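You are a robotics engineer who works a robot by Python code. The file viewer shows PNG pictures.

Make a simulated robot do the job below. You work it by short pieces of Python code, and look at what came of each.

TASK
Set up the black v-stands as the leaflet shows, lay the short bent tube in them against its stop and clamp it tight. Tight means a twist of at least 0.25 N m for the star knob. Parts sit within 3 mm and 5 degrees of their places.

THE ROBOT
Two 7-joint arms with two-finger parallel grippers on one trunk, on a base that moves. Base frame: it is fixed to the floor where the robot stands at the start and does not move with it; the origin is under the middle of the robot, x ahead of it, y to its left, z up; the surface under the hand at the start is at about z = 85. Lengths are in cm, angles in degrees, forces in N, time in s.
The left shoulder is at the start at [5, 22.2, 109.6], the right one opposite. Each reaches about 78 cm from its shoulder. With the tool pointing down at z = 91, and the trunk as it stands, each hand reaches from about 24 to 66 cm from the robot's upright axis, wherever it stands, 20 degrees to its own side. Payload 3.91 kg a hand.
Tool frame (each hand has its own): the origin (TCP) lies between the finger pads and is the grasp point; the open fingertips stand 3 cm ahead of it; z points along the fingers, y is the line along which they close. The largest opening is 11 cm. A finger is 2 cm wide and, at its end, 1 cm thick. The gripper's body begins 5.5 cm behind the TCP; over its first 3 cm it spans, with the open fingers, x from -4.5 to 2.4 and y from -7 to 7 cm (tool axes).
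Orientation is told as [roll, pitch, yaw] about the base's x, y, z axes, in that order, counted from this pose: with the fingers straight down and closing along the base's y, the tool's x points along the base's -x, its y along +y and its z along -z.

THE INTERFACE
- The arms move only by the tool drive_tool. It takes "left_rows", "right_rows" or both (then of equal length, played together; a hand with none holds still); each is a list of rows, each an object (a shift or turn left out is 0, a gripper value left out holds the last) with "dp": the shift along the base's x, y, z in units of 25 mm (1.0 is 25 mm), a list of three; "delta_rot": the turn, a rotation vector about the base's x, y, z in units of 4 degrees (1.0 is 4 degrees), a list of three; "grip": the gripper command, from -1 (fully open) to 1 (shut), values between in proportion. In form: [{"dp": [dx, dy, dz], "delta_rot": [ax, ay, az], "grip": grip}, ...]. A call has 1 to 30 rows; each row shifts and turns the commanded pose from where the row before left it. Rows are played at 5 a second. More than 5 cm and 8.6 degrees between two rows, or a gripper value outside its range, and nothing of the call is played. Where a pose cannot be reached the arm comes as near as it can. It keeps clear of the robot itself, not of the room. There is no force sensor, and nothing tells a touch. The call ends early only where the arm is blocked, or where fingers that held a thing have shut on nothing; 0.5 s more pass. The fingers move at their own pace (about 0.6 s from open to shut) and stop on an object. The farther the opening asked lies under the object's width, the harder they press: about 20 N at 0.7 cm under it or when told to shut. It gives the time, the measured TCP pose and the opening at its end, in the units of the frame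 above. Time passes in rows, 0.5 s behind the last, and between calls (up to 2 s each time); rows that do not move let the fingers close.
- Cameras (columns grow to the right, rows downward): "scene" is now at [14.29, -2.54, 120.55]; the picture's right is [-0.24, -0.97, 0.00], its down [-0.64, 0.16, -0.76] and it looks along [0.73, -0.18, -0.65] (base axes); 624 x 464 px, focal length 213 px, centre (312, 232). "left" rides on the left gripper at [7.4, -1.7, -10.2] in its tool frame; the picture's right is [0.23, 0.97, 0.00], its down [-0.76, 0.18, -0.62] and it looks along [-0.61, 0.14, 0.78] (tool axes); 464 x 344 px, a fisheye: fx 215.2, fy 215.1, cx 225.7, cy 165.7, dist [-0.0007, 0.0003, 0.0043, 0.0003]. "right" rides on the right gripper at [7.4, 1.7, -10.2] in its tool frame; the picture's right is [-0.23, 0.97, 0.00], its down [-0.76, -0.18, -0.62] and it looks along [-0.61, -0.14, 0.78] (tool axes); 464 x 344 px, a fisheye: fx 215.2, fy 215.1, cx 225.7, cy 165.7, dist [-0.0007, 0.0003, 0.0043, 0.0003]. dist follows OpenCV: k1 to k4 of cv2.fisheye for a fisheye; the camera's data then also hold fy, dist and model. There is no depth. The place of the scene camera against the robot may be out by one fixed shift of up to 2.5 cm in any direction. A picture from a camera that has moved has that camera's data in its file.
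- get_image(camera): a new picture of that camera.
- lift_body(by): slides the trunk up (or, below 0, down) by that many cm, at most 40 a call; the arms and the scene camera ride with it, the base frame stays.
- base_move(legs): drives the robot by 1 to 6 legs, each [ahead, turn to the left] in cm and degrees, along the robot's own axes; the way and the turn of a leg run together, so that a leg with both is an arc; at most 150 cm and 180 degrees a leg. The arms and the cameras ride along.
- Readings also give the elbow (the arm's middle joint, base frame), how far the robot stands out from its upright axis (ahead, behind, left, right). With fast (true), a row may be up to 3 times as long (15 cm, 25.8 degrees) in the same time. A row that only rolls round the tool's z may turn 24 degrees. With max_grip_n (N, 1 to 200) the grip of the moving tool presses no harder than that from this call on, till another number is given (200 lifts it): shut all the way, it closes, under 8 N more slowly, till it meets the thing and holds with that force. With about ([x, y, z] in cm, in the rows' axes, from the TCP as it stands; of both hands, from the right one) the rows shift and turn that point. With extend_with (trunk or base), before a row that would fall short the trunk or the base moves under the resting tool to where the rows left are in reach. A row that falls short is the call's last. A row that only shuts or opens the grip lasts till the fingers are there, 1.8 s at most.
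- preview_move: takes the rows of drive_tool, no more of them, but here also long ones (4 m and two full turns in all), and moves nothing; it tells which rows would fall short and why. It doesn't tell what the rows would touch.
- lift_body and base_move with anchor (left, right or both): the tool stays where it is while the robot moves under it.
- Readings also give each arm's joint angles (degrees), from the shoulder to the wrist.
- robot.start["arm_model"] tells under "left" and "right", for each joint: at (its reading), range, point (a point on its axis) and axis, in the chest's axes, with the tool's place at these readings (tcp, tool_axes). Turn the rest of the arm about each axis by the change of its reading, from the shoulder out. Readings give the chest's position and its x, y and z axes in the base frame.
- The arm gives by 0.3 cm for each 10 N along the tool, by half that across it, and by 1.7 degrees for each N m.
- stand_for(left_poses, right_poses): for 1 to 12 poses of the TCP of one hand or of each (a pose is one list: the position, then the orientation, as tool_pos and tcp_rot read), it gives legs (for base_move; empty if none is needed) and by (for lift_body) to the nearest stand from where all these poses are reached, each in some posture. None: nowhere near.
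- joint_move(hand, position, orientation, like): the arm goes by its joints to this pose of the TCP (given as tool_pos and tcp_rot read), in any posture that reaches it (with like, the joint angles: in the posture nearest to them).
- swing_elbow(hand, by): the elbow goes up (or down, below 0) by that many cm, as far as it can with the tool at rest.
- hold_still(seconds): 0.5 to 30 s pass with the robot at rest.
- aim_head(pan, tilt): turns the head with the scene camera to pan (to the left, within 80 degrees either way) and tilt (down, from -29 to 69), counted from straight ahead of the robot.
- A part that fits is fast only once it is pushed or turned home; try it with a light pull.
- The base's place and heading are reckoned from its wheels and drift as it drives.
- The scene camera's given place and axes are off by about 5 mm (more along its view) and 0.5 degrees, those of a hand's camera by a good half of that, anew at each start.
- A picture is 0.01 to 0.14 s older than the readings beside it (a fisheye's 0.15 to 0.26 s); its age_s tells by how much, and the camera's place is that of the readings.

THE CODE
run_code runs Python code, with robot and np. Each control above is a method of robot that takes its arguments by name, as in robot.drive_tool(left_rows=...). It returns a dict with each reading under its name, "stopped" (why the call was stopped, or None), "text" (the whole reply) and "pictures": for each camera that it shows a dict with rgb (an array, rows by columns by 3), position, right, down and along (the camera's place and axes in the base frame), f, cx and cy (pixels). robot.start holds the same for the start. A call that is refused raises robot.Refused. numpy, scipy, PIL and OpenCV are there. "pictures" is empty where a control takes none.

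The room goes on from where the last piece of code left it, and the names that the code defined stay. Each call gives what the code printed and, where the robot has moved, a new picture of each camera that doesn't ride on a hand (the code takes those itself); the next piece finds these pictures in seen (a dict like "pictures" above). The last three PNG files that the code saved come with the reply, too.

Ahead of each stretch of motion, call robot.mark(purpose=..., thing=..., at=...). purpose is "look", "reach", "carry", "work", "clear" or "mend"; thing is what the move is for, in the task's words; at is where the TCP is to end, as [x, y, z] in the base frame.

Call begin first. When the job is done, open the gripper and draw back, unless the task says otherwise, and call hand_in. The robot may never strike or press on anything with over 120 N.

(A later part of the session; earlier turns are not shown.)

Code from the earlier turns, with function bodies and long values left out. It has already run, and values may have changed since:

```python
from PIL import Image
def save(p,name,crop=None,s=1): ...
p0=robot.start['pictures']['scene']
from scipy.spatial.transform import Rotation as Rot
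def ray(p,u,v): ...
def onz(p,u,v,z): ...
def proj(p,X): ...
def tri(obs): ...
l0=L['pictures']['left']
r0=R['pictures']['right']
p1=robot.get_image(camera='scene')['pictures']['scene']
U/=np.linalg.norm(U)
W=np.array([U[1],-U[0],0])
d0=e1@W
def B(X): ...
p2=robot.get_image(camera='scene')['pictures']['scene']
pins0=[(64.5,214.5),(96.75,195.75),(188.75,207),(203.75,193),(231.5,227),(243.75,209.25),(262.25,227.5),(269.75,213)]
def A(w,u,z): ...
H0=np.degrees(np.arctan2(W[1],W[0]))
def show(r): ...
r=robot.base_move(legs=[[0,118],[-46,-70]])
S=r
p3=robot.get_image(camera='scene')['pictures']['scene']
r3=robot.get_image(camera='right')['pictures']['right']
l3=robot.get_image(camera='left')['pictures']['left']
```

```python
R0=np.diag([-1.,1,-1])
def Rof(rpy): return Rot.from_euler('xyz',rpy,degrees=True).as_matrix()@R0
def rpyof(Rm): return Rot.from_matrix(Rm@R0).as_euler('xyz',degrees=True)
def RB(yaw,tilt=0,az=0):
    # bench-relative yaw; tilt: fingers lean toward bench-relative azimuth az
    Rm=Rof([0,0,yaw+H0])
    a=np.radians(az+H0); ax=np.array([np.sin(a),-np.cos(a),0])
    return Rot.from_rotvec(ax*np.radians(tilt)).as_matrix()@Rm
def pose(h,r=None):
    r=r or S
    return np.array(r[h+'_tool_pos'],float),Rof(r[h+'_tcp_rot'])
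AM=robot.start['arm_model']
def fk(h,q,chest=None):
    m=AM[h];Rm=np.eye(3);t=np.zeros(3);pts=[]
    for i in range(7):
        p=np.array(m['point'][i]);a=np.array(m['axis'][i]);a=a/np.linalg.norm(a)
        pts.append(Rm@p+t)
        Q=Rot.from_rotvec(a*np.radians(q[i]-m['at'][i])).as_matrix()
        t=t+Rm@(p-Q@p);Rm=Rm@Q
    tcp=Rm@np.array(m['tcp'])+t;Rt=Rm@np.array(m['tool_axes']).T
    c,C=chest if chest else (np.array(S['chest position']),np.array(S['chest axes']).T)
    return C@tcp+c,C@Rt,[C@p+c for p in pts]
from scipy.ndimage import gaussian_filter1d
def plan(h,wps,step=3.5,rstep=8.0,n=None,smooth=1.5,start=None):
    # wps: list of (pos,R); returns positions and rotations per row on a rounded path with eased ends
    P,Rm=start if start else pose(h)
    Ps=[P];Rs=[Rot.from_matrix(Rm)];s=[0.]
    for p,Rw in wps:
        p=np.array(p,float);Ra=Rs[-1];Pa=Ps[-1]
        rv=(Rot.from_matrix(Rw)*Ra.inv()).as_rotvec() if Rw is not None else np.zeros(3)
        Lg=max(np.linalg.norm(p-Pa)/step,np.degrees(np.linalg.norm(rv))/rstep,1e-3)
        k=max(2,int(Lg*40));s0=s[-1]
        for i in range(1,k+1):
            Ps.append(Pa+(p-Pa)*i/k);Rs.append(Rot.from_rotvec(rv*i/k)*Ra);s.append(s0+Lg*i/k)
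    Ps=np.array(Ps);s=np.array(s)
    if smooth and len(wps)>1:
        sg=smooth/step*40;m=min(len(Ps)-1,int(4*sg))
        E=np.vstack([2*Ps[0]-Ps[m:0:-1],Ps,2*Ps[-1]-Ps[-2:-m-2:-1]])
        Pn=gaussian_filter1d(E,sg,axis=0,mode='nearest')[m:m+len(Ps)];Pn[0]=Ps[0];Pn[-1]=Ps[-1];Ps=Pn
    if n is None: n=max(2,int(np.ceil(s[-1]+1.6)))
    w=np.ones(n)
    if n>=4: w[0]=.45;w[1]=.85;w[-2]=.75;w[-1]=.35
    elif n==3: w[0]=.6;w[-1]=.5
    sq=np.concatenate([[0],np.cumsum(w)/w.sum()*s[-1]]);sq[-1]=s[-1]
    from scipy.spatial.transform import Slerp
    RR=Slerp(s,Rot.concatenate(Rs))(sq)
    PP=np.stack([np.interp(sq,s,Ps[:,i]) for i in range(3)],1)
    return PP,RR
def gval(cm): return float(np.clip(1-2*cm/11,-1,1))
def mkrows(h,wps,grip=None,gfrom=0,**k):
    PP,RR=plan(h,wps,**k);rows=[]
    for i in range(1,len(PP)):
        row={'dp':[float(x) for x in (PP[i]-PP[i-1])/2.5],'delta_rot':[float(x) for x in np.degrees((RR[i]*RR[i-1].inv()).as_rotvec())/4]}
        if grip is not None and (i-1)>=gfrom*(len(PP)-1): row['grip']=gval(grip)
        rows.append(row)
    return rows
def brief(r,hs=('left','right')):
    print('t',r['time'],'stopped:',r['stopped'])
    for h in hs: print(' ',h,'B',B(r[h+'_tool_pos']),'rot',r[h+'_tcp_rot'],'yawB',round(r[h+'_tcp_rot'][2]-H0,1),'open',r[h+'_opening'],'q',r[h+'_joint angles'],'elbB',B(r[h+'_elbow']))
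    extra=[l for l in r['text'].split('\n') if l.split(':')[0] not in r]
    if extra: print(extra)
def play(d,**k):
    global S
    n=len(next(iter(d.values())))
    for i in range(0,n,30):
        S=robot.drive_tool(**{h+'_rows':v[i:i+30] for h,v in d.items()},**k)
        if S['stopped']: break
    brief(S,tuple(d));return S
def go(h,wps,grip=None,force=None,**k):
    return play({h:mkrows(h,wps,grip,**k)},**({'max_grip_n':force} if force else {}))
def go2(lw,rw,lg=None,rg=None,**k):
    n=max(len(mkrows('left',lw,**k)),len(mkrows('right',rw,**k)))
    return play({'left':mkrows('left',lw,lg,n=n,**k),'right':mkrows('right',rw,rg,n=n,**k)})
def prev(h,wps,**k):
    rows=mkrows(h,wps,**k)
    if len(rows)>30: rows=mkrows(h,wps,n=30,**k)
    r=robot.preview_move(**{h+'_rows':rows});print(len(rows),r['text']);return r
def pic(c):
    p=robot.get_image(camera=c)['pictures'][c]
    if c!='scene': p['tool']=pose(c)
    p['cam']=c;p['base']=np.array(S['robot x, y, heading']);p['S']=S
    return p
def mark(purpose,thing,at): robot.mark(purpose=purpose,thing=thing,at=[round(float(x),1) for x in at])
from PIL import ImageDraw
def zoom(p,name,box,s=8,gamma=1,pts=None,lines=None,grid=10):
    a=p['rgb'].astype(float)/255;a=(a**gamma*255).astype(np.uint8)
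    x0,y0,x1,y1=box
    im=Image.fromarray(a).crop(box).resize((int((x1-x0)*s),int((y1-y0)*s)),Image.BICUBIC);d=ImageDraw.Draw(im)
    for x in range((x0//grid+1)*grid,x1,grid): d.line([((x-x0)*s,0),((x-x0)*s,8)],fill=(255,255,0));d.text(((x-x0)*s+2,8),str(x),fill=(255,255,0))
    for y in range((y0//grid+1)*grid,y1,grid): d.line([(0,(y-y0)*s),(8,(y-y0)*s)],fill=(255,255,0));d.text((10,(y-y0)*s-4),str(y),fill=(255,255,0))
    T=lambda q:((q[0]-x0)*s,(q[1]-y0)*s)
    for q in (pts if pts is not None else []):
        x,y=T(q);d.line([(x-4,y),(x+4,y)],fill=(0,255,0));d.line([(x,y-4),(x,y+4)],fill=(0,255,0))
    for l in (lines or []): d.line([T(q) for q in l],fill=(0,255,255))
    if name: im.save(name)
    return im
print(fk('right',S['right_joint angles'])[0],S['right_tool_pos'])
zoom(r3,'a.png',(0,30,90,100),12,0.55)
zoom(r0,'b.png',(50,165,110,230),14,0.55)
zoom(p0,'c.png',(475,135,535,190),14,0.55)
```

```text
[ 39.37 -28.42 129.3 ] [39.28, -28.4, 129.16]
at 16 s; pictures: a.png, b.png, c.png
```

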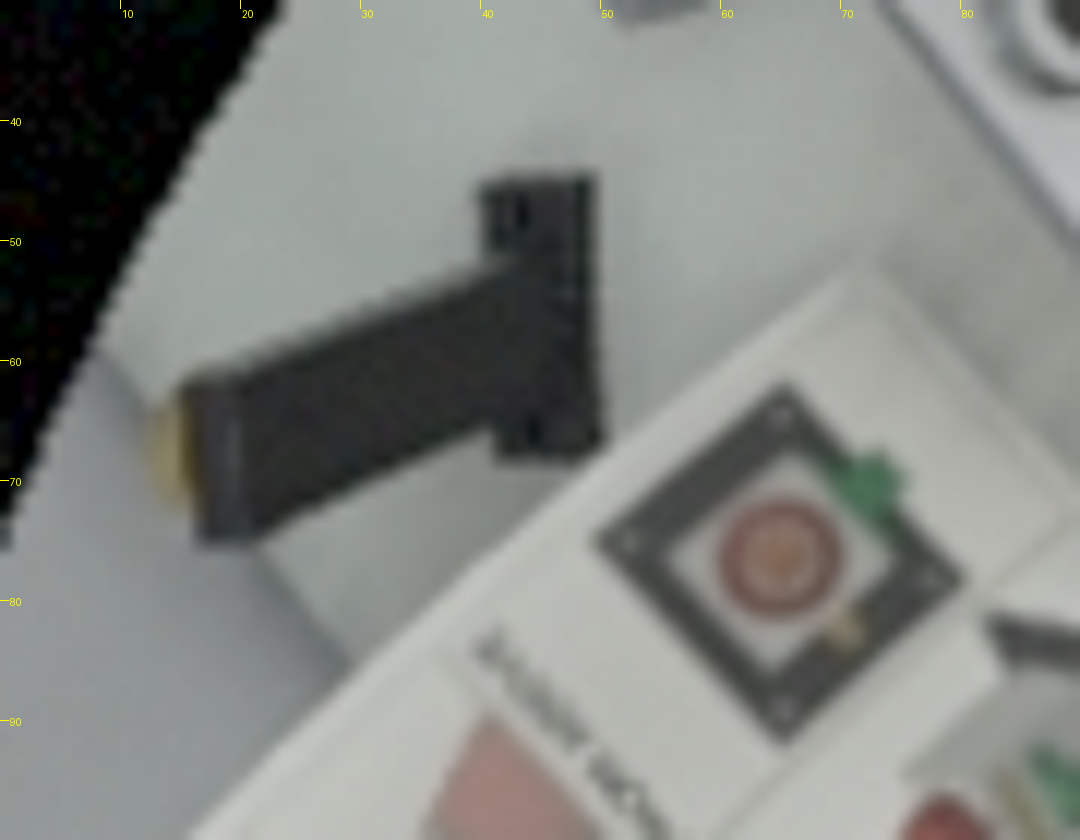

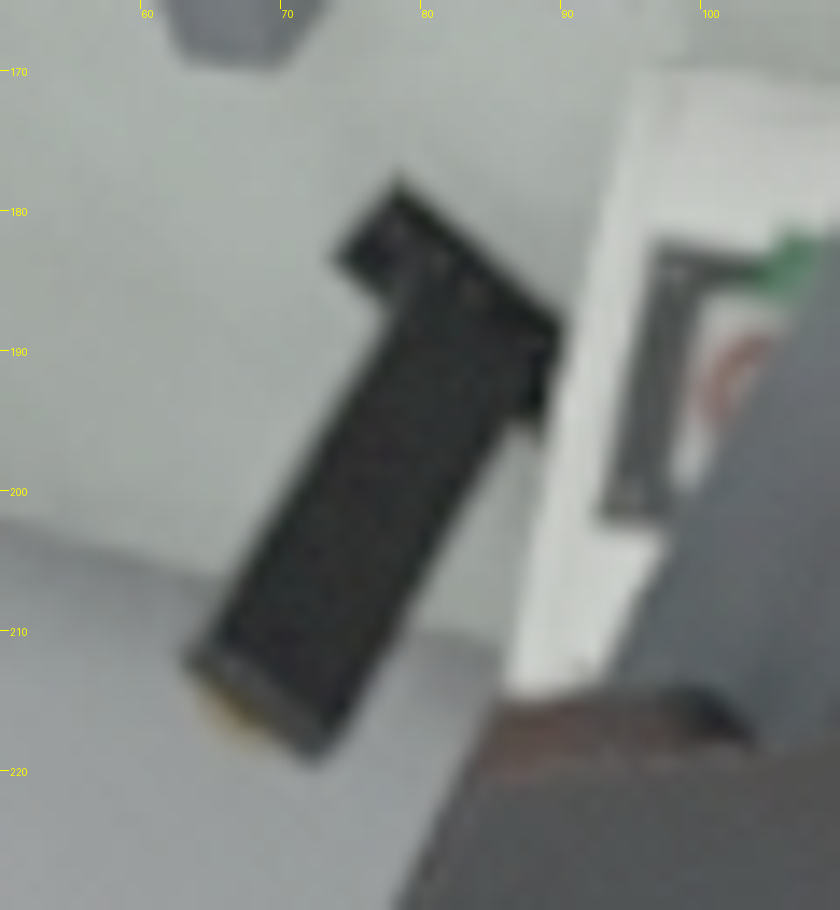

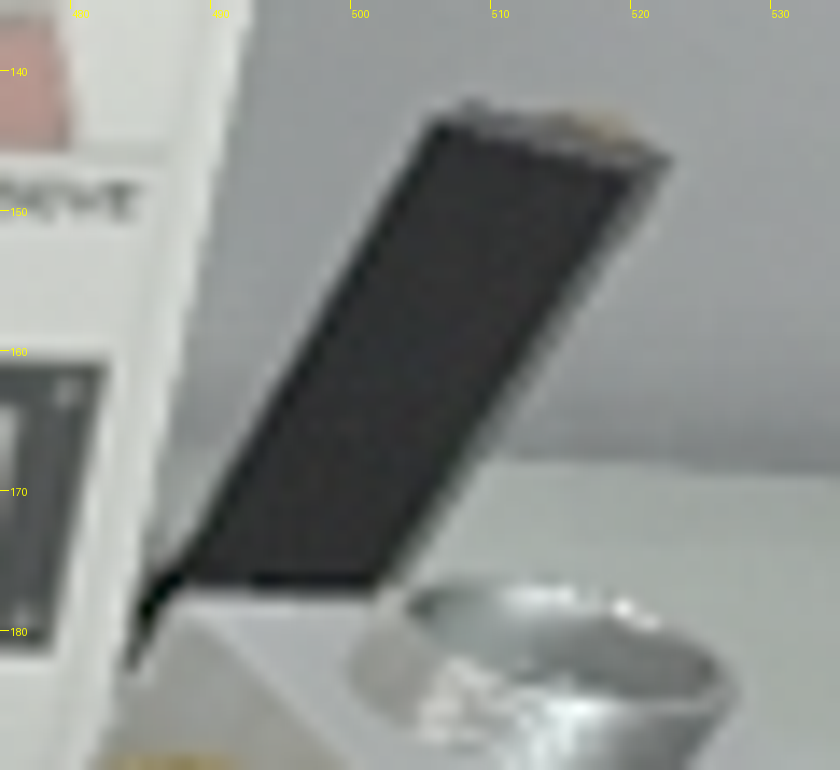

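```python
for n,o in dict(topNR=[(r3,19,61),(r0,65,210.5),(p0,520.3,147.3)],topNL=[(r3,20.3,75.3),(r0,74.5,217),(p0,505.7,143.3)],footNR=[(r3,49.5,44.3),(r0,78.5,177.3)],leafBR=[(r3,71.7,51.5),(r0,95.5,170),(p0,483.5,194.5)]).items():
    X,e=tri(o);print(n,B(X),e)
for u,v in [(49.5,44.3),(50.3,67)]:print(B(onz(r3,u,v,85)))
for u,v in [(40,45.5),(41.3,68.5),(43.5,48),(44.3,65.7)]:print(B(onz(r3,u,v,86.2)))
print('leaf TL',B(tri([(p0,351,84),(p3,262,187.5)])[0]))
print('leaf TR',B(tri([(p0,503,85),(p3,381,194.8)])[0]))
for z in (95,100,105,108,110):print(B(onz(r3,0,116,z)))
```

```text
topNR [ 40.03 -45.84  98.94] [array([ 0.1, -3.6]), array([-0.1,  1.1]), array([-3.5, -0.4])]
topNL [ 42.45 -43.17  99.08] [array([ 0.4, -4.3]), array([0.1, 2.1]), array([-3.1, -0.2])]
footNR [ 38.62 -46.36  86.81] [array([ 0.6, -2.4]), array([1.2, 2. ])]
leafBR [ 33.93 -39.14  86.71] [array([ 0.2, -4.5]), array([-0.2,  0.8]), array([-4.4, -1.5])]
[ 40.75 -47.04  85.  ]
[ 46.06 -42.08  85.  ]
[ 42.94 -49.27  86.2 ]
[ 48.33 -44.18  86.2 ]
[ 42.46 -47.58  86.2 ]
[ 46.6  -43.74  86.2 ]
leaf TL [ 46.43   3.24 112.55]
leaf TR [ 45.9  -37.23 113.31]
[ 70.45 -46.91  95.  ]
[ 62.33 -43.61 100.  ]
[ 54.21 -40.3  105.  ]
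[ 49.33 -38.32 108.  ]
[ 46.09 -37.   110.  ]
at 16 s; pictures: none, as the robot has not moved
```

```python
Rs=RB(-137,25,43)
wps=[(A(20,-34,122),RB(-33,12,43)),(A(37,-52,112),Rs)]
r=prev('right',wps)
if 'short' not in r['text'] or 'no row' in r['text'].lower() or True:
    print({k:v for k,v in r.items() if k!='text'})
```

```text
28 right hand would fall short: row 9, 10, 11, 12, 13, 14, 15, 16, 17, 18, 19, 20, 21, 22, 23, 24, 25, 26, 27, 28 (row 9: joint 1, 6 at its end (1 is at the shoulder); short by 1.2 cm and 4.0 degrees; another posture of the arm reaches the last pose; with extend_with the robot looks for a place from which the rows are in reach)
{'stopped': None, 'right hand would fall short': 'row 9, 10, 11, 12, 13, 14, 15, 16, 17, 18, 19, 20, 21, 22, 23, 24, 25, 26, 27, 28 (row 9: joint 1, 6 at its end (1 is at the shoulder); short by 1.2 cm and 4.0 degrees; another posture of the arm reaches the last pose; with extend_with the robot looks for a place from which the rows are in reach)', 'pictures': {}}
at 16 s; pictures: scene
```

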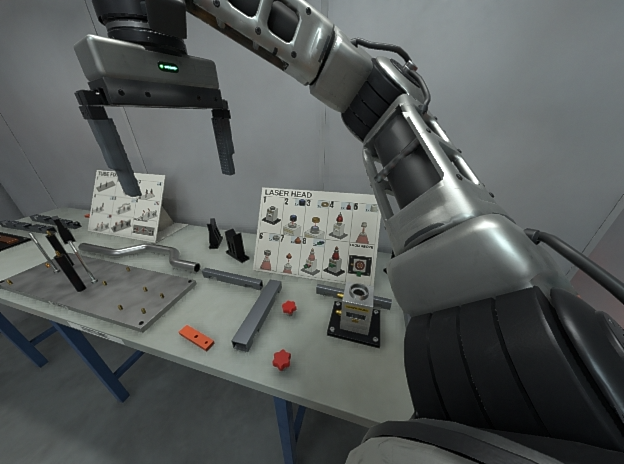

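```python
from scipy.optimize import least_squares
def rotm(a,t):
    x,y,z=a;c=np.cos(t);s=np.sin(t);C=1-c
    return np.array([[c+x*x*C,x*y*C-z*s,x*z*C+y*s],[y*x*C+z*s,c+y*y*C,y*z*C-x*s],[z*x*C-y*s,z*y*C+x*s,c+z*z*C]])
AMn={h:dict(p=np.array(AM[h]['point']),a=np.array(AM[h]['axis'])/np.linalg.norm(AM[h]['axis'],axis=1)[:,None],at=np.array(AM[h]['at']),rg=np.array(AM[h]['range']),tcp=np.array(AM[h]['tcp']),T=np.array(AM[h]['tool_axes']).T) for h in AM}
def fk(h,q,chest=None):
    m=AMn[h];Rm=np.eye(3);t=np.zeros(3);pts=[]
    for i in range(7):
        p=m['p'][i];pts.append(Rm@p+t);Q=rotm(m['a'][i],np.radians(q[i]-m['at'][i]));t=t+Rm@(p-Q@p);Rm=Rm@Q
    c,C=chest if chest else (np.array(S['chest position']),np.array(S['chest axes']).T)
    return C@(Rm@m['tcp']+t)+c,C@Rm@m['T'],np.array(pts)@C.T+c
def chestat(w,u,hd,z=120.7): return A(w,u,z),Rot.from_euler('z',hd+H0,degrees=True).as_matrix()
def ik(h,P,Rm,q0,chest=None,reg=0.003):
    rg=AMn[h]['rg'];q0=np.clip(q0,rg[:,0]+.5,rg[:,1]-.5)
    def f(q):
        p,Rt,_=fk(h,q,chest);E=Rt@Rm.T
        return np.concatenate([p-P,(E-np.eye(3)).ravel()*20,reg*(q-q0)])
    s=least_squares(f,q0,bounds=(rg[:,0],rg[:,1]),max_nfev=60)
    return s.x,np.linalg.norm(s.fun[:12])
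def sols(h,P,Rm,chest=None,n=24,top=8):
    rg=AMn[h]['rg'];rng=np.random.default_rng(0);out=[]
    for i in range(n):
        q0=np.array(S[h+'_joint angles']) if i==0 else rng.uniform(rg[:,0],rg[:,1])
        q,e=ik(h,P,Rm,q0,chest)
        if e<0.15: out.append((np.minimum(q-rg[:,0],rg[:,1]-q).min(),q,i))
    out.sort(key=lambda x:-x[0])
    for m,q,i in out[:top]: print(i,round(m),np.round(q),'elb',B(fk(h,q,chest)[2][3]).round())
    if not out: print('none')
    return out
o=sols('right',A(37,-52,112),Rs,top=20);print()
o=sols('right',A(43,-46.3,97),Rs,top=20)
```

```text
21 36 [ 134.   38.   79.   90.   80.   79. -105.] elb [ 14. -35. 136.]
16 28 [ 124.   40.   77.   90.   88.   87. -106.] elb [ 16. -34. 133.]
10 27 [ 123.   40.   77.   91.   90.   88. -106.] elb [ 16. -33. 133.]
15 20 [ 114.   42.   75.   90.   96.   95. -106.] elb [ 17. -33. 130.]
22 15 [ 108.   43.   75.   90.  -79. -100.   75.] elb [ 17. -32. 127.]
19 11 [ 73. 136. -75.  90. -71.  70. -17.] elb [  5. -69. 127.]
20 10 [ 102.   44.   74.   91.  106.  105. -104.] elb [ 18. -32. 125.]
11 6 [ 49. 141. -78.  90. -46.  53. -29.] elb [  4. -65. 136.]
6 5 [165.  35.  86.  90.  51.  56. -94.] elb [ 10. -44. 143.]
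4 0 [ -66.   51.  105.   90. -100.   99.  -15.] elb [  8. -66. 114.]
13 0 [ -39.   55.  100.   90. -118.  115.  -21.] elb [ 11. -61. 109.]
7 0 [170.  35.  87.  90.  45.  52. -91.] elb [  9. -46. 144.]
12 0 [ 141.  125.  -80.   90.   62. -115.  159.] elb [ 11. -61. 109.]
5 0 [ -39.   55.  100.   90. -118.  115.  -21.] elb [ 11. -61. 109.]

10 42 [ 102.   46.  105.   78.  103.   72. -101.] elb [ 18. -33. 124.]
15 40 [ 111.   47.  107.   78.   94.   65. -102.] elb [ 18. -34. 127.]
16 40 [ 112.   48.  107.   78.   94.   65. -102.] elb [ 18. -34. 127.]
22 39 [ 95.  44. 104.  78. -72. -76.  80.] elb [ 18. -32. 122.]
21 38 [ 131.   52.  109.   78.   77.   51. -101.] elb [ 18. -39. 131.]
11 31 [ 43. 116. -88.  78. -42.  34. -31.] elb [ 14. -60. 129.]
19 30 [ 77. 117. -99.  78. -72.  47. -18.] elb [ 12. -63. 123.]
13 28 [ -38.   53.   71.   78. -116.   83.  -21.] elb [ 11. -61. 107.]
20 25 [ 75.  41.  98.  78. 126.  90. -93.] elb [ 17. -31. 115.]
6 15 [155.  56. 109.  78.  52.  37. -92.] elb [ 17. -45. 134.]
5 12 [  -0.   45.   76.   78. -150.  103.  -39.] elb [ 12. -50. 101.]
4 1 [-65.  58.  72.  78. -97.  67. -16.] elb [ 11. -64. 114.]
12 0 [ 170.  133. -106.   78.   40.  -98.  147.] elb [ 11. -53. 102.]
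at 16 s; pictures: none, as the robot has not moved
```

```python
def jpath(h,q1,n=8):
    q0=np.array(S[h+'_joint angles'])
    for t in np.linspace(0,1,n+1):
        p,Rt,pts=fk(h,q0+(q1-q0)*t);print(round(t,2),'tcp',B(p).round(1),'dir',np.array([Rt[:,2]@W,Rt[:,2]@U,Rt[2,2]]).round(2),'elb',B(pts[3]).round())
Ppre=A(36.5,-52.5,110)
q1,e=ik('right',Ppre,Rs,np.array([73,130,-80,90,-71,70,-17.]));print(q1,e)
jpath('right',q1)
```

```text
[ 75.5  137.61 -78.43  92.32 -71.88  67.28 -17.7 ] 0.0009825613392468301
0.0 tcp [  2.5 -11.2 129.3] dir [-0.  0. -1.] elb [ 15. -34. 135.]
0.12 tcp [  7.8 -11.1 125.5] dir [-0.18  0.07 -0.98] elb [ 18. -37. 131.]
0.25 tcp [ 13.3 -12.4 121.4] dir [-0.29  0.17 -0.94] elb [ 19. -41. 126.]
0.38 tcp [ 18.8 -15.2 117.1] dir [-0.34  0.28 -0.9 ] elb [ 20. -47. 123.]
0.5 tcp [ 24.1 -19.7 113.1] dir [-0.3   0.38 -0.88] elb [ 19. -52. 121.]
0.62 tcp [ 28.8 -26.  109.9] dir [-0.2   0.44 -0.87] elb [ 16. -58. 120.]
0.75 tcp [ 32.6 -33.9 107.9] dir [-0.06  0.46 -0.89] elb [ 13. -62. 121.]
0.88 tcp [ 35.3 -42.9 107.8] dir [ 0.12  0.41 -0.91] elb [  9. -66. 123.]
1.0 tcp [ 36.5 -52.5 110. ] dir [ 0.31  0.29 -0.91] elb [  4. -69. 126.]
at 16 s; pictures: none, as the robot has not moved
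```

```python
Ppre=A(32,-53,113)
q1,e=ik('right',Ppre,Rs,np.array([73,130,-80,90,-71,70,-17.]));print(q1,e)
jpath('right',q1,4)
def jm(h,P,Rm,like):
    global S
    S=robot.joint_move(hand=h,position=[float(x) for x in P],orientation=[float(x) for x in rpyof(Rm)],like=[float(x) for x in like]);brief(S,(h,))
if e<0.05 and q1[1]<146.5:
    mark('reach','stop',A(43,-46.3,97))
    jm('right',Ppre,Rs,q1)
    r4=pic('right');zoom(r4,'r.png',(0,0,464,344),2.6,0.7,grid=50)
```

```text
[ 75.13 145.79 -73.74 101.64 -70.14  70.74 -14.81] 0.0011257735278713166
0.0 tcp [  2.5 -11.2 129.3] dir [-0.  0. -1.] elb [ 15. -34. 135.]
0.25 tcp [ 13.2 -13.6 121.4] dir [-0.3   0.17 -0.94] elb [ 20. -42. 126.]
0.5 tcp [ 22.9 -21.9 113.8] dir [-0.31  0.38 -0.87] elb [ 18. -54. 121.]
0.75 tcp [ 29.8 -36.  109.8] dir [-0.06  0.46 -0.89] elb [ 11. -65. 121.]
1.0 tcp [ 32. -53. 113.] dir [ 0.31  0.29 -0.91] elb [  0. -71. 127.]
t 19.6 stopped: None
  right B [ 32.   -52.99 113.12] rot [0.1, 24.9, -159.6] yawB -137.1 open 10.98 q [73.4, 146.1, -73.8, 101.4, -68.9, 69.5, -15.3] elbB [ -0.15 -70.4  128.37]
at 20 s; pictures: scene, r.png
```

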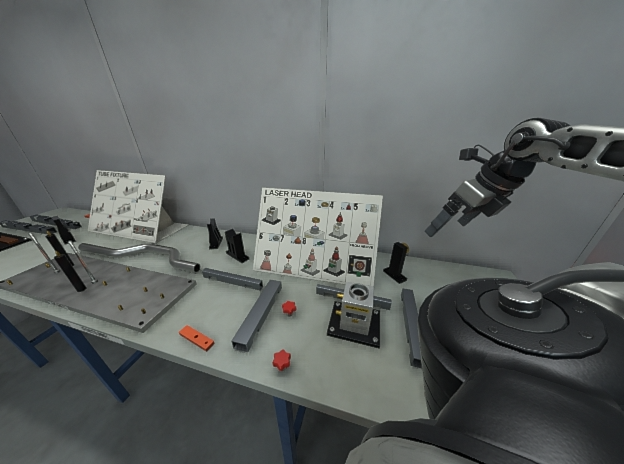

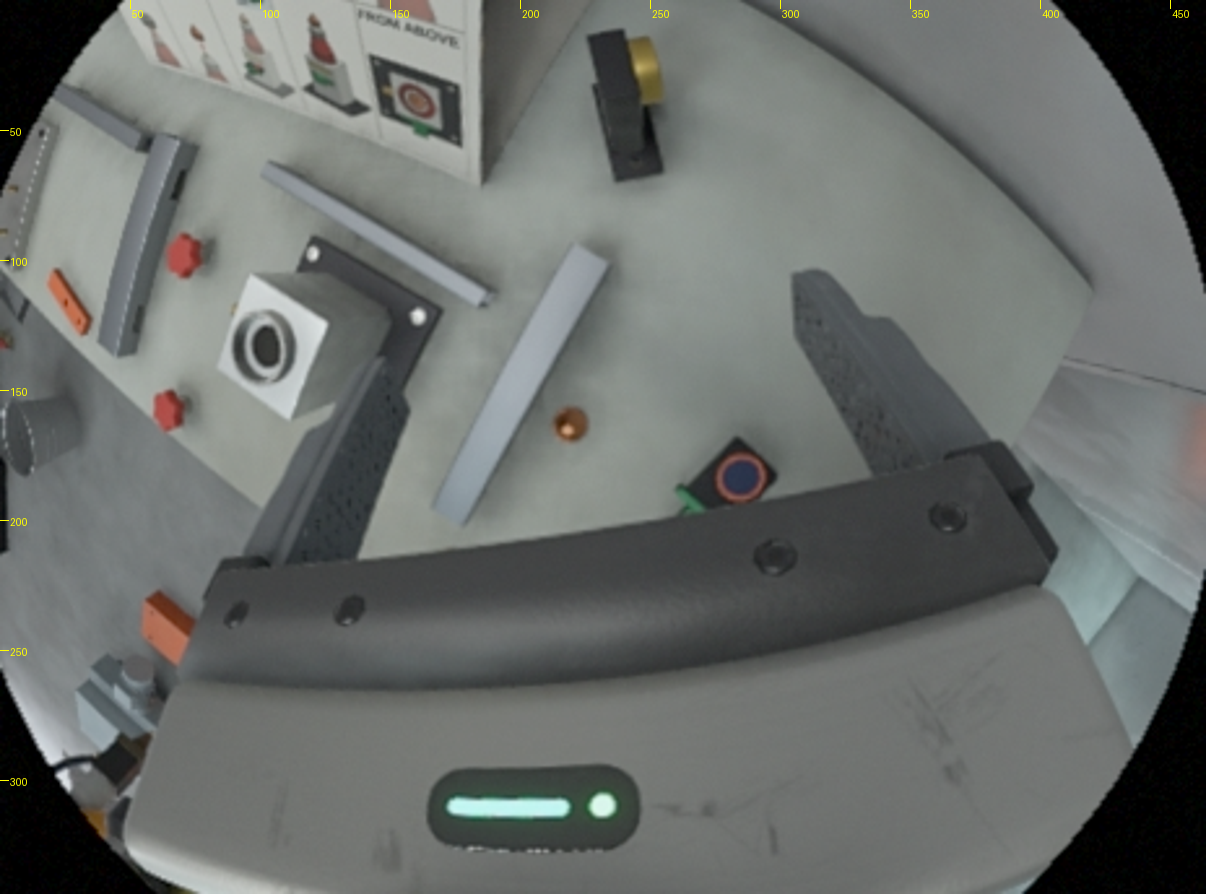

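```python
p4=pic('scene')
zoom(r4,'a.png',(175,0,275,85),11,0.55)
zoom(p4,'b.png',(365,230,430,295),14,0.55)
```

```text
at 20 s; pictures: a.png, b.png
```

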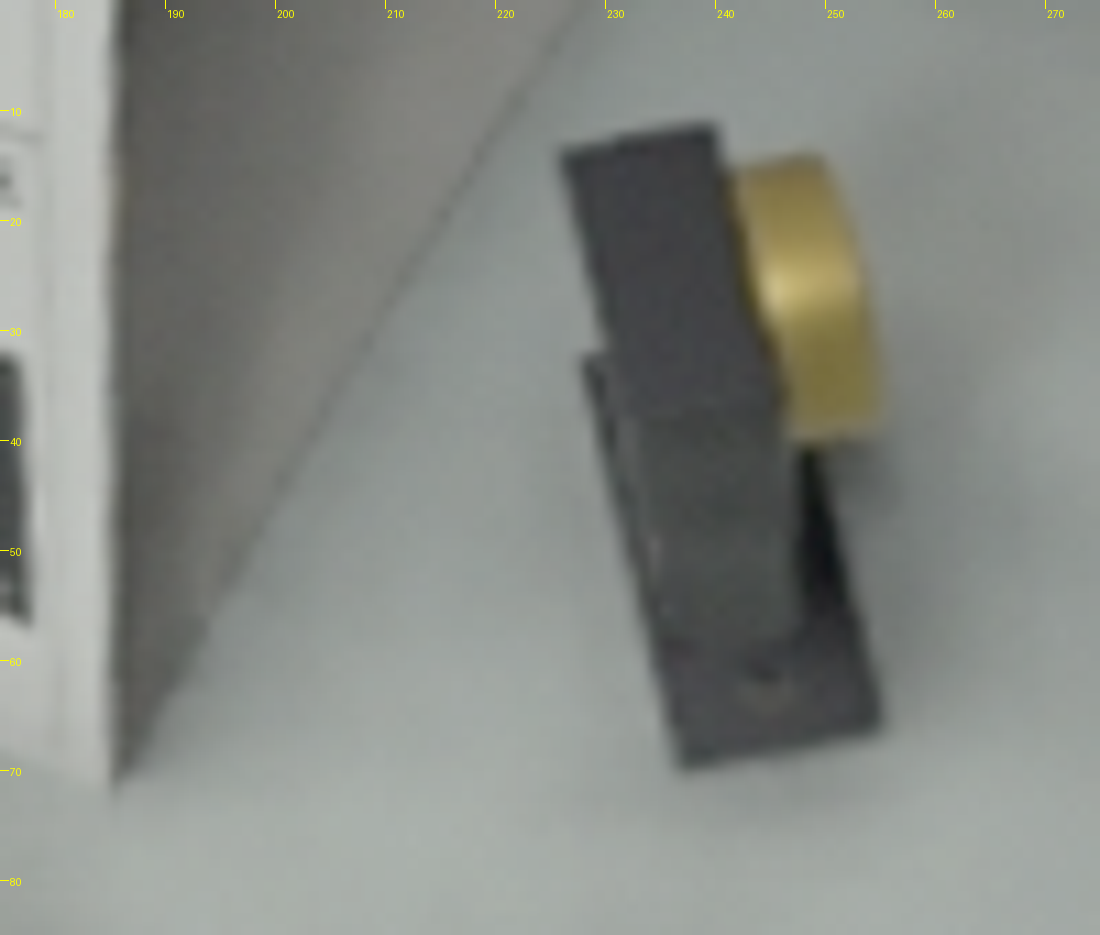

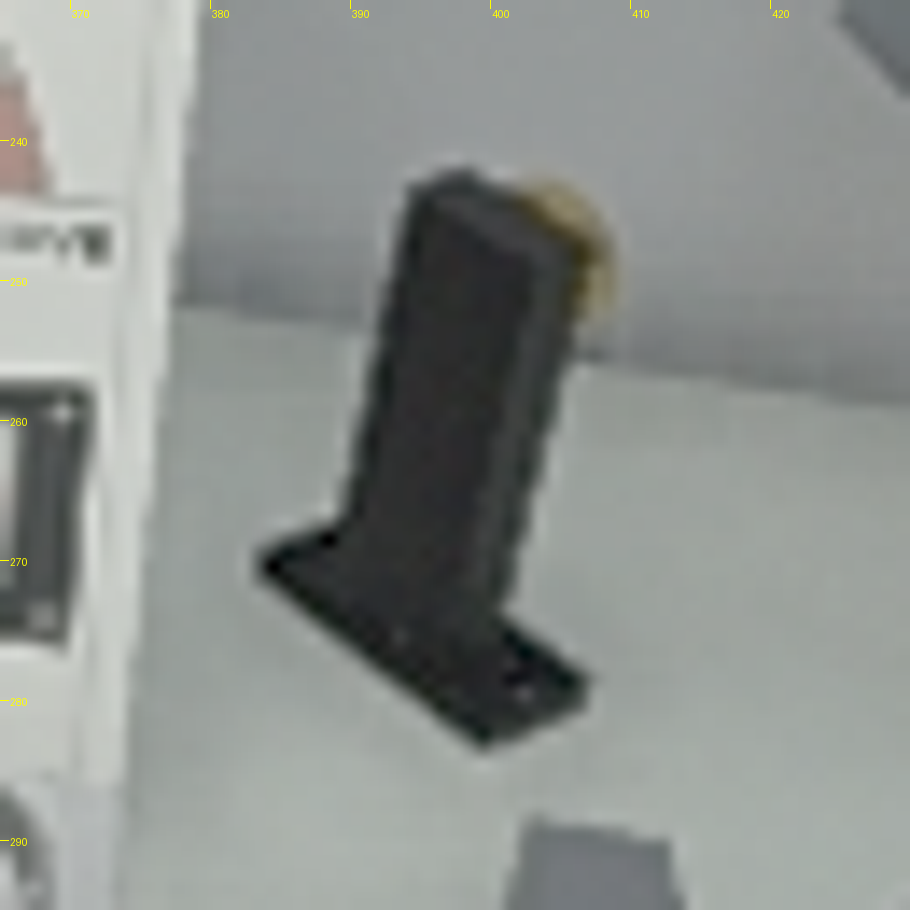

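```python
# stop frame: x along foot (bench az ~43), y toward the pad is -y
def stop_pts(x):
    w,u,z,a,Lf,Wf,Hf,Lp,Wp,Hp=x
    Rz=Rot.from_euler('z',a+H0,degrees=True).as_matrix();o=A(w,u,z)
    f=lambda *p:o+Rz@np.array(p)
    return dict(tNB=f(-Lp,Wp,Hp),tFB=f(Lp,Wp,Hp),tNP=f(-Lp,-Wp,Hp),tFP=f(Lp,-Wp,Hp),fNB0=f(-Lf,Wf,0),fFB0=f(Lf,Wf,0),fNP0=f(-Lf,-Wf,0),fNP1=f(-Lf,-Wf,Hf),fFP1=f(Lf,-Wf,Hf),fNB1=f(-Lf,Wf,Hf),fFB1=f(Lf,Wf,Hf),hN=f(-3,0,Hf))
obs=[(r4,1,dict(tFB=(225.8,13.5),tFP=(240,10.8),tNB=(231.5,38.5),tNP=(246,35.7),fNB0=(236.8,70.3),fNP0=(255.3,66.6),fFB1=(227.8,32.3),hN=(244.5,61.8))),
(r3,1,dict(tNB=(19,60.7),tFB=(20.3,75.3),tNP=(15.2,61.7),tFP=(16.5,75.7),fNB0=(49.7,44.3),fFB0=(50.3,67),fNP1=(40,45.5),fFP1=(41.3,68.5))),
(p4,0.3,dict(tFB=(394,243.5),tFP=(398.3,241.8),tNB=(403.3,248.5),tNP=(407.3,246.7),fNB0=(399.3,283.7),fFB0=(383,271),fNP1=(407.3,278.3)))]
def res(x):
    P=stop_pts(x[:10]);o=[]
    for p,wt,d in obs:
        for k,uv in d.items(): o+=list((proj(p,P[k]-(x[10:13] if p is p4 else 0))-uv))
    return np.array(o+list(x[10:13]*0.3))
s=least_squares(res,[43,-46,85,43,4,1.4,1.2,1.8,.8,13,0,0,0]);print(s.x,s.fun.round(1));xs=s.x
print('leafBR',B(tri([(r4,185.5,72),(r3,71.7,51.5)])[0]))
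p4c=dict(p4);p4c['position']=p4['position']+xs[10:13]
print('leafTR',B(tri([(p4c,381.5,195),(r3,0,116)])[0]))
```

```text
[ 44.55 -45.38  85.14  44.15   3.77   1.61   1.17   1.94   0.96  12.57   0.14   0.15  -0.43] [ 0.6  0.8  0.4  0.4  1.7  0.3  1.5  0.1 -0.6  0.1 -2.2  0.1 -1.4  0.2 -0.9  1.5 -0.2  1.5  0.2  0.8 -0.7  0.6 -0.1  0.4 -0.1  0.4  0.5  1.3 -0.1
  0.4  0.2  0.8  0.1 -0.4 -0.  -0.1  0.4  0.2  0.6  0.5 -0.1 -0.  -0.4  0.1 -0.7 -0.4  0.   0.  -0.1]
leafBR [ 35.73 -38.7   85.59]
leafTR [ 42.07 -36.06 113.54]
at 20 s; pictures: none, as the robot has not moved
```

```python
Rs=RB(-135.8,25,44.2);Pg=A(44.6,-45.5,96.0)
wps=[(Pg-Rs[:,2]*6.5,Rs)]
r=prev('right',wps)
def okp(r): return not any('fall short' in k for k in r if k!='text')
if okp(r):
    go('right',wps,grip=6.5)
    r5=pic('right');p5=pic('scene');zoom(r5,'r.png',(130,30,330,210),5.5,0.55);zoom(p5,'b.png',(340,160,470,300),7,0.7)
```

```text
7 every row is in reach
t 21.3 stopped: None
  right B [ 42.65 -47.33 101.74] rot [-0.1, 25.1, -158.5] yawB -136.0 open 6.5 q [75.8, 121.1, -90.3, 79.1, -72.0, 55.3, -19.5] elbB [ 10.91 -64.56 123.87]
at 22 s; pictures: scene, r.png, b.png
```

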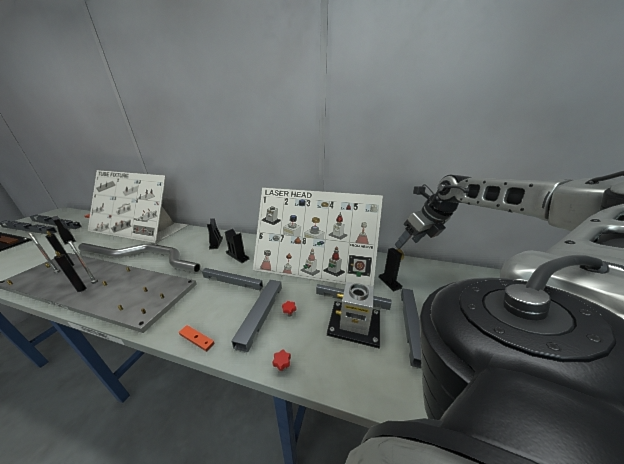

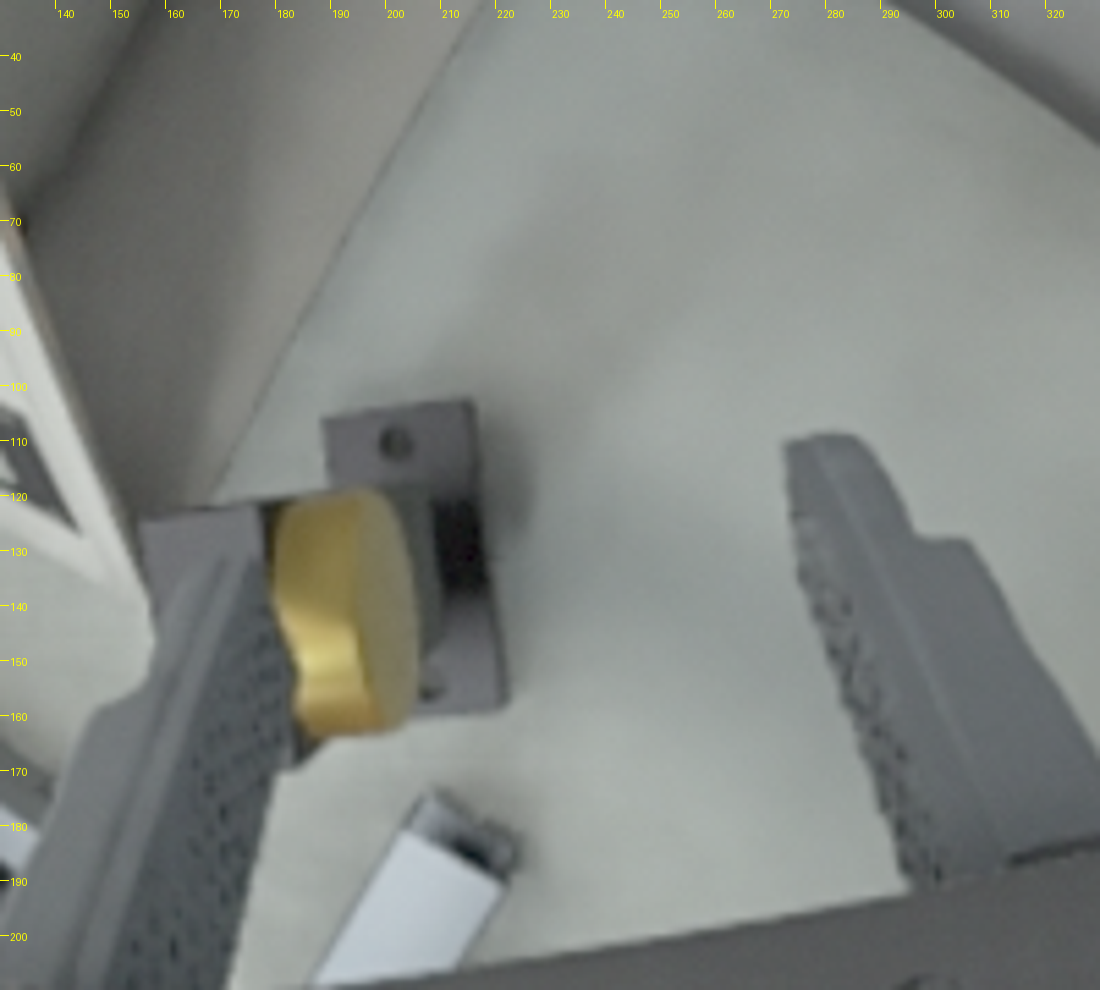

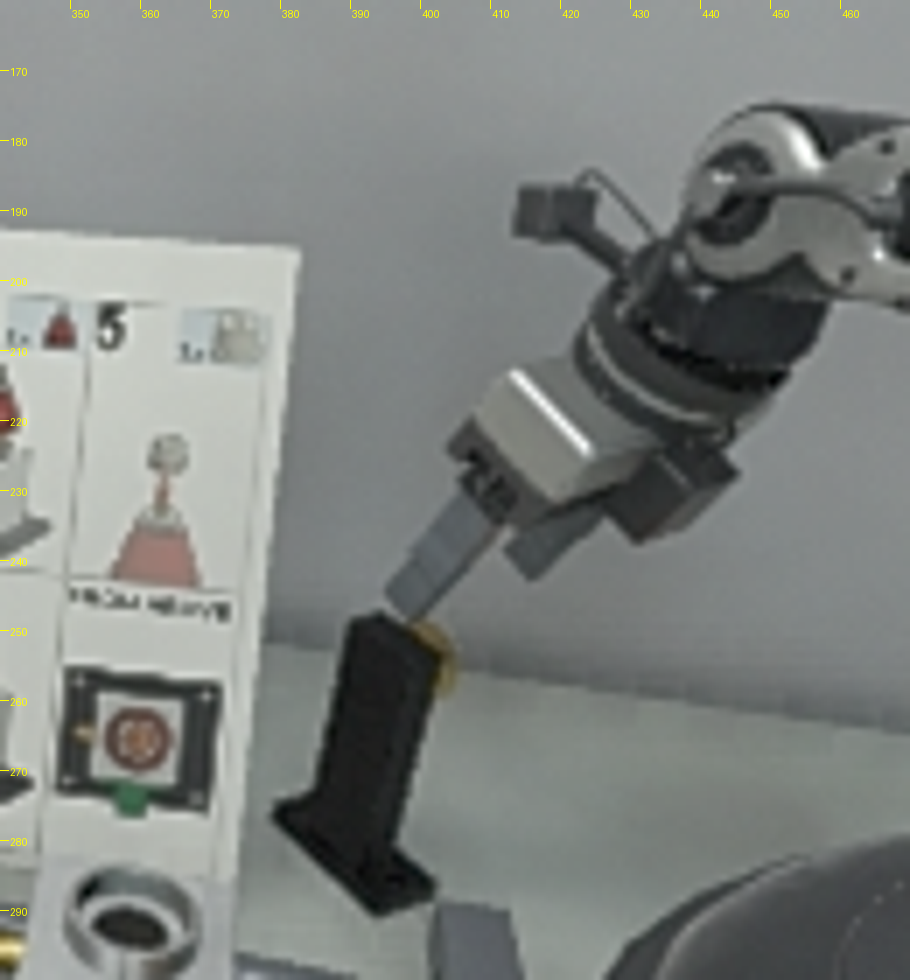

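```python
r5b=pic('right');p5b=pic('scene')
zoom(r5b,'r.png',(145,90,235,180),12,0.55);zoom(p5b,'b.png',(365,230,430,295),14,0.55)
d=np.abs(p5b['rgb'].astype(int)-p4['rgb'].astype(int)).sum(2)
save(np.clip(d*2,0,255).astype(np.uint8),'c.png',None,2)
print(p4['position'],p5['position'],p4['along'],p5['along'])
```

```text
[  9.99 -40.74 134.15] [  9.99 -40.75 134.14] [ 0.88 -0.1  -0.47] [ 0.88 -0.1  -0.47]
at 22 s; pictures: r.png, b.png, c.png
```

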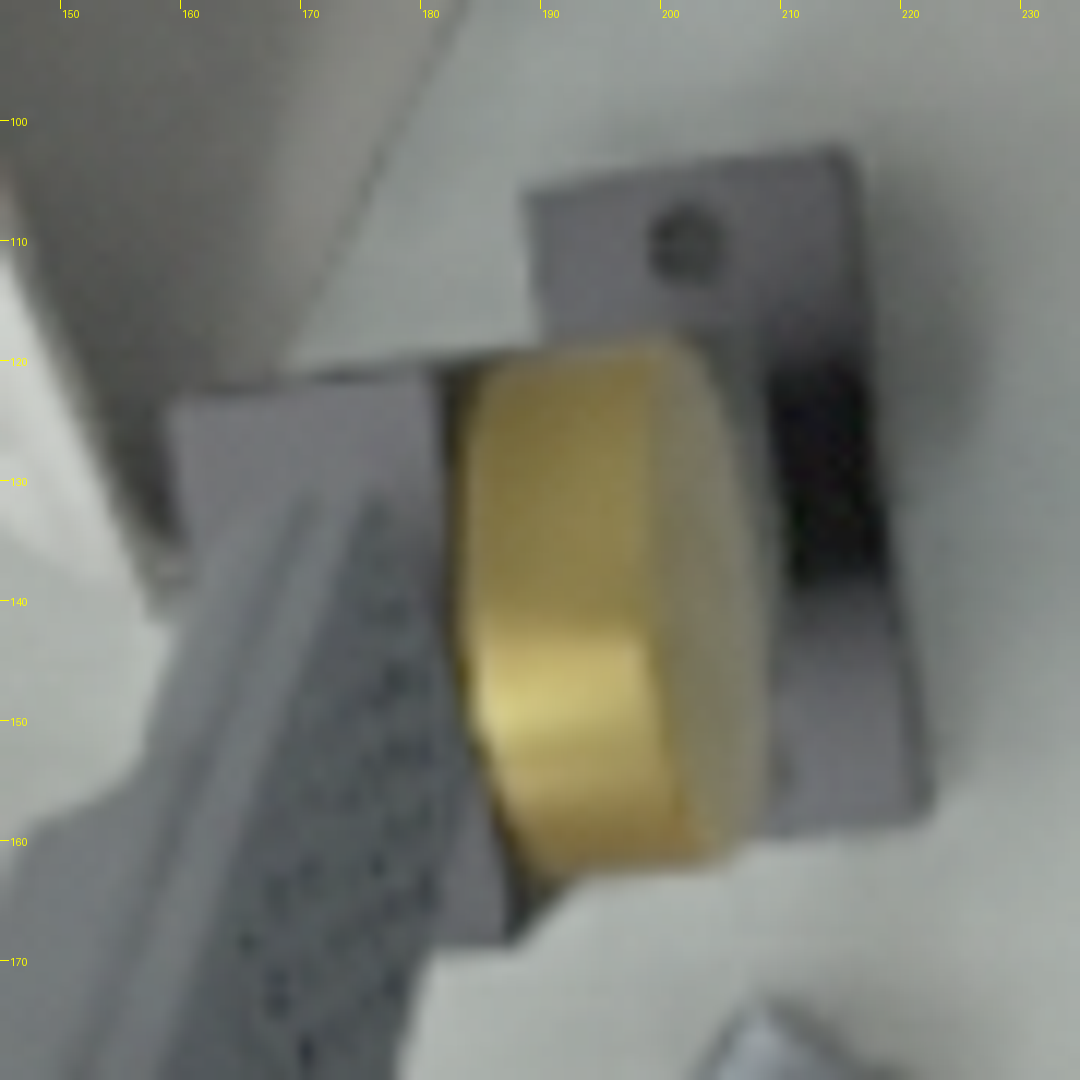

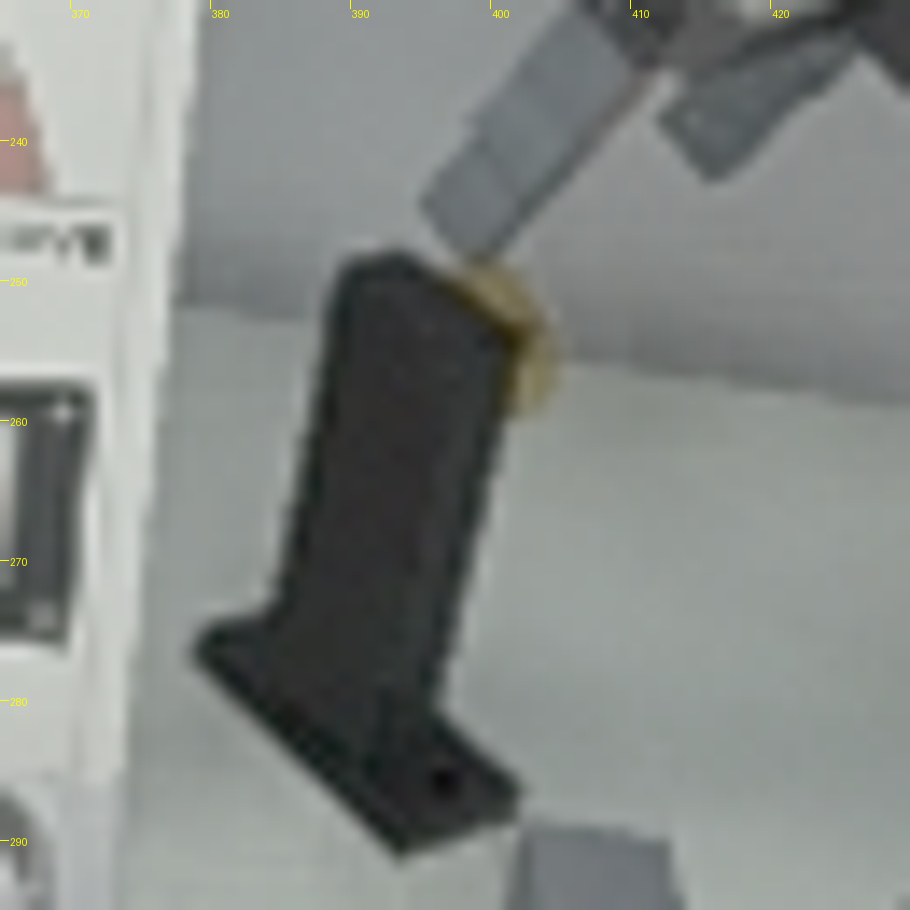

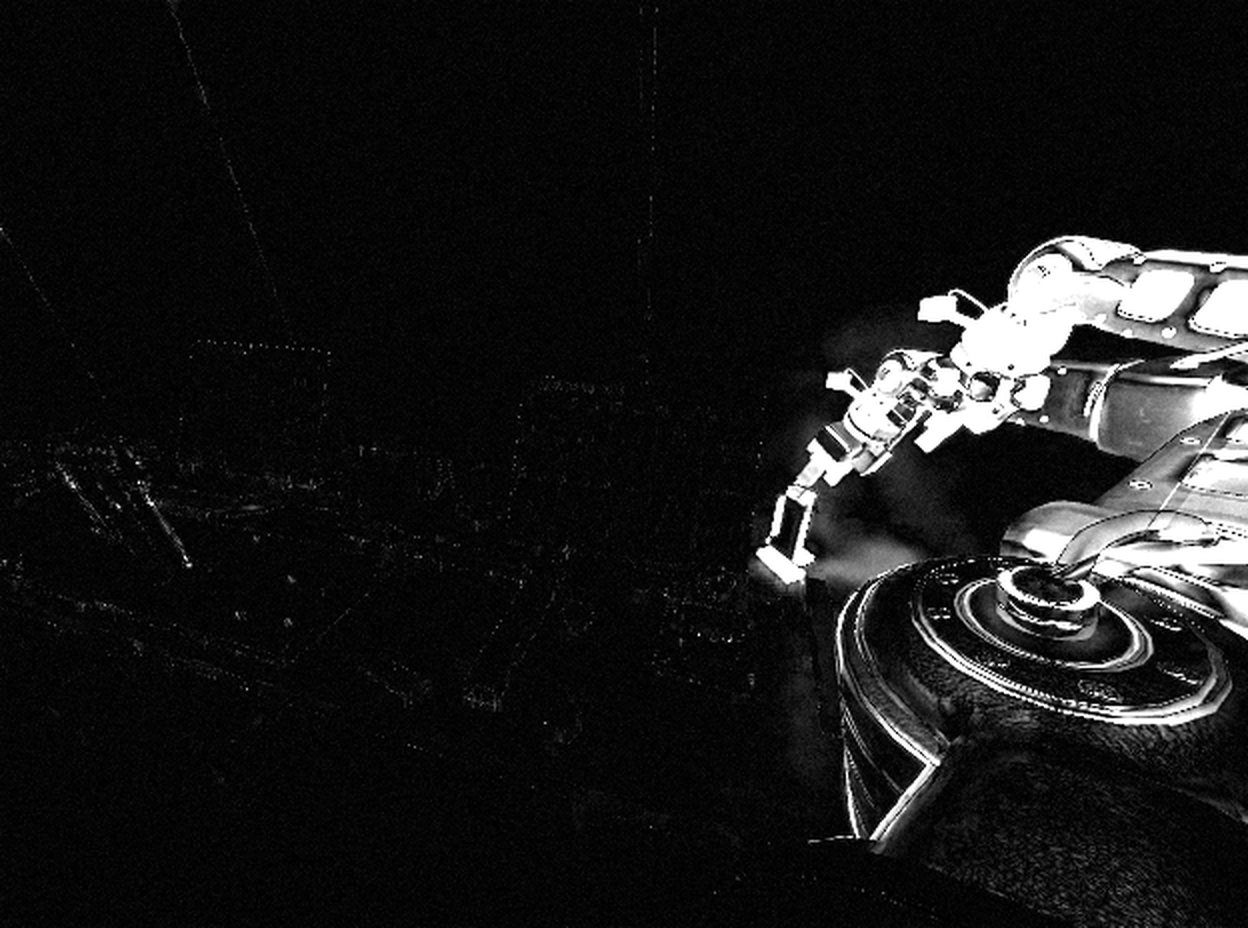

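```python
r5c=pic('right');p5c=pic('scene')
print(np.abs(r5c['rgb'][90:180,145:235].astype(int)-r5b['rgb'][90:180,145:235]).max())
def stop_pts(ps,dm):
    w,u,a=ps;z,Lf,Wf,Hf,Lp,Yb,Yp,Hp,Xh=dm
    Rz=Rot.from_euler('z',a+H0,degrees=True).as_matrix();o=A(w,u,z)
    return {k:o+Rz@v for k,v in stop_model(dm).items()}
def stop_model(dm):
    z,Lf,Wf,Hf,Lp,Yb,Yp,Hp,Xh=dm;f=lambda *p:np.array(p)
    return dict(tNB=f(-Lp,Yb,Hp),tFB=f(Lp,Yb,Hp),tNP=f(-Lp,Yp,Hp),tFP=f(Lp,Yp,Hp),fNB0=f(-Lf,Wf,0),fFB0=f(Lf,Wf,0),fNP0=f(-Lf,-Wf,0),fFP0=f(Lf,-Wf,0),fNP1=f(-Lf,-Wf,Hf),fFP1=f(Lf,-Wf,Hf),fNB1=f(-Lf,Wf,Hf),fFB1=f(Lf,Wf,Hf),hN=f(-Xh,0,Hf),hF=f(Xh,0,Hf))
obs2=[(r5b,1,dict(tFB=(158.7,123.3),tFP=(180.8,121),tNP=(187.5,168.7),fFB1=(188.5,105.8),fFP1=(215,102.3),fNP1=(221.7,158.7),hF=(202.2,110.3))),
(p5b,1,dict(tFB=(388.8,248.8),tFP=(393.5,247.5),tNP=(402.5,253.7),fNB0=(393.7,291.5),fFB0=(378.5,277),fNP1=(402.3,286.2)))]
def res(x):
    o=[]
    for ps,ob in((x[0:3],obs),(x[3:6],obs2)):
        P=stop_pts(ps,x[6:15])
        for p,wt,d in ob:
            for k,uv in d.items(): o+=list((proj(p,P[k]-(x[15:18] if 'dist' not in p else 0))-uv))
    return np.array(o+list(x[15:18]*0.3))
s=least_squares(res,[44,-45,44,42,-43,40,85,4,1.4,1.2,1.8,.8,-.8,13,3,0,0,0]);print(s.x,s.fun.round(1));xs=s.x
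zoom(r5c,'r.png',(145,90,235,180),10,0.55,pts=[proj(r5c,v) for v in stop_pts(xs[3:6],xs[6:15]).values()])
```

```text
10
[ 44.75 -45.6   42.87  40.4  -43.72  38.58  84.99   3.79   1.76   1.05   1.96   1.38  -0.54  12.78   2.87  -0.31   0.48  -0.11] [-0.1  0.5 -0.2  0.4  0.4  0.4  0.3  0.4 -0.3  0.1 -0.3  0.2 -0.1  0.2  0.2  0.9 -0.   1.6  0.2  1.  -0.5  0.6 -0.1  0.4  0.1  0.4  0.3  1.3 -0.3
  0.  -0.4  0.4  0.1 -0.4 -0.  -0.1  0.2  0.2  0.4  0.6  0.  -0.1  0.2  0.   0.1 -0.2 -0.   0.5 -0.2 -0.5 -0.  -0.3  0.5  0.2 -0.1  0.  -0.1 -0.
  0.4  0.6 -0.1 -0.  -0.   0.  -0.   0.1 -0.5 -0.1 -0.4  0.2  0.  -0.2 -0.1  0.1 -0. ]
at 22 s; pictures: r.png
```

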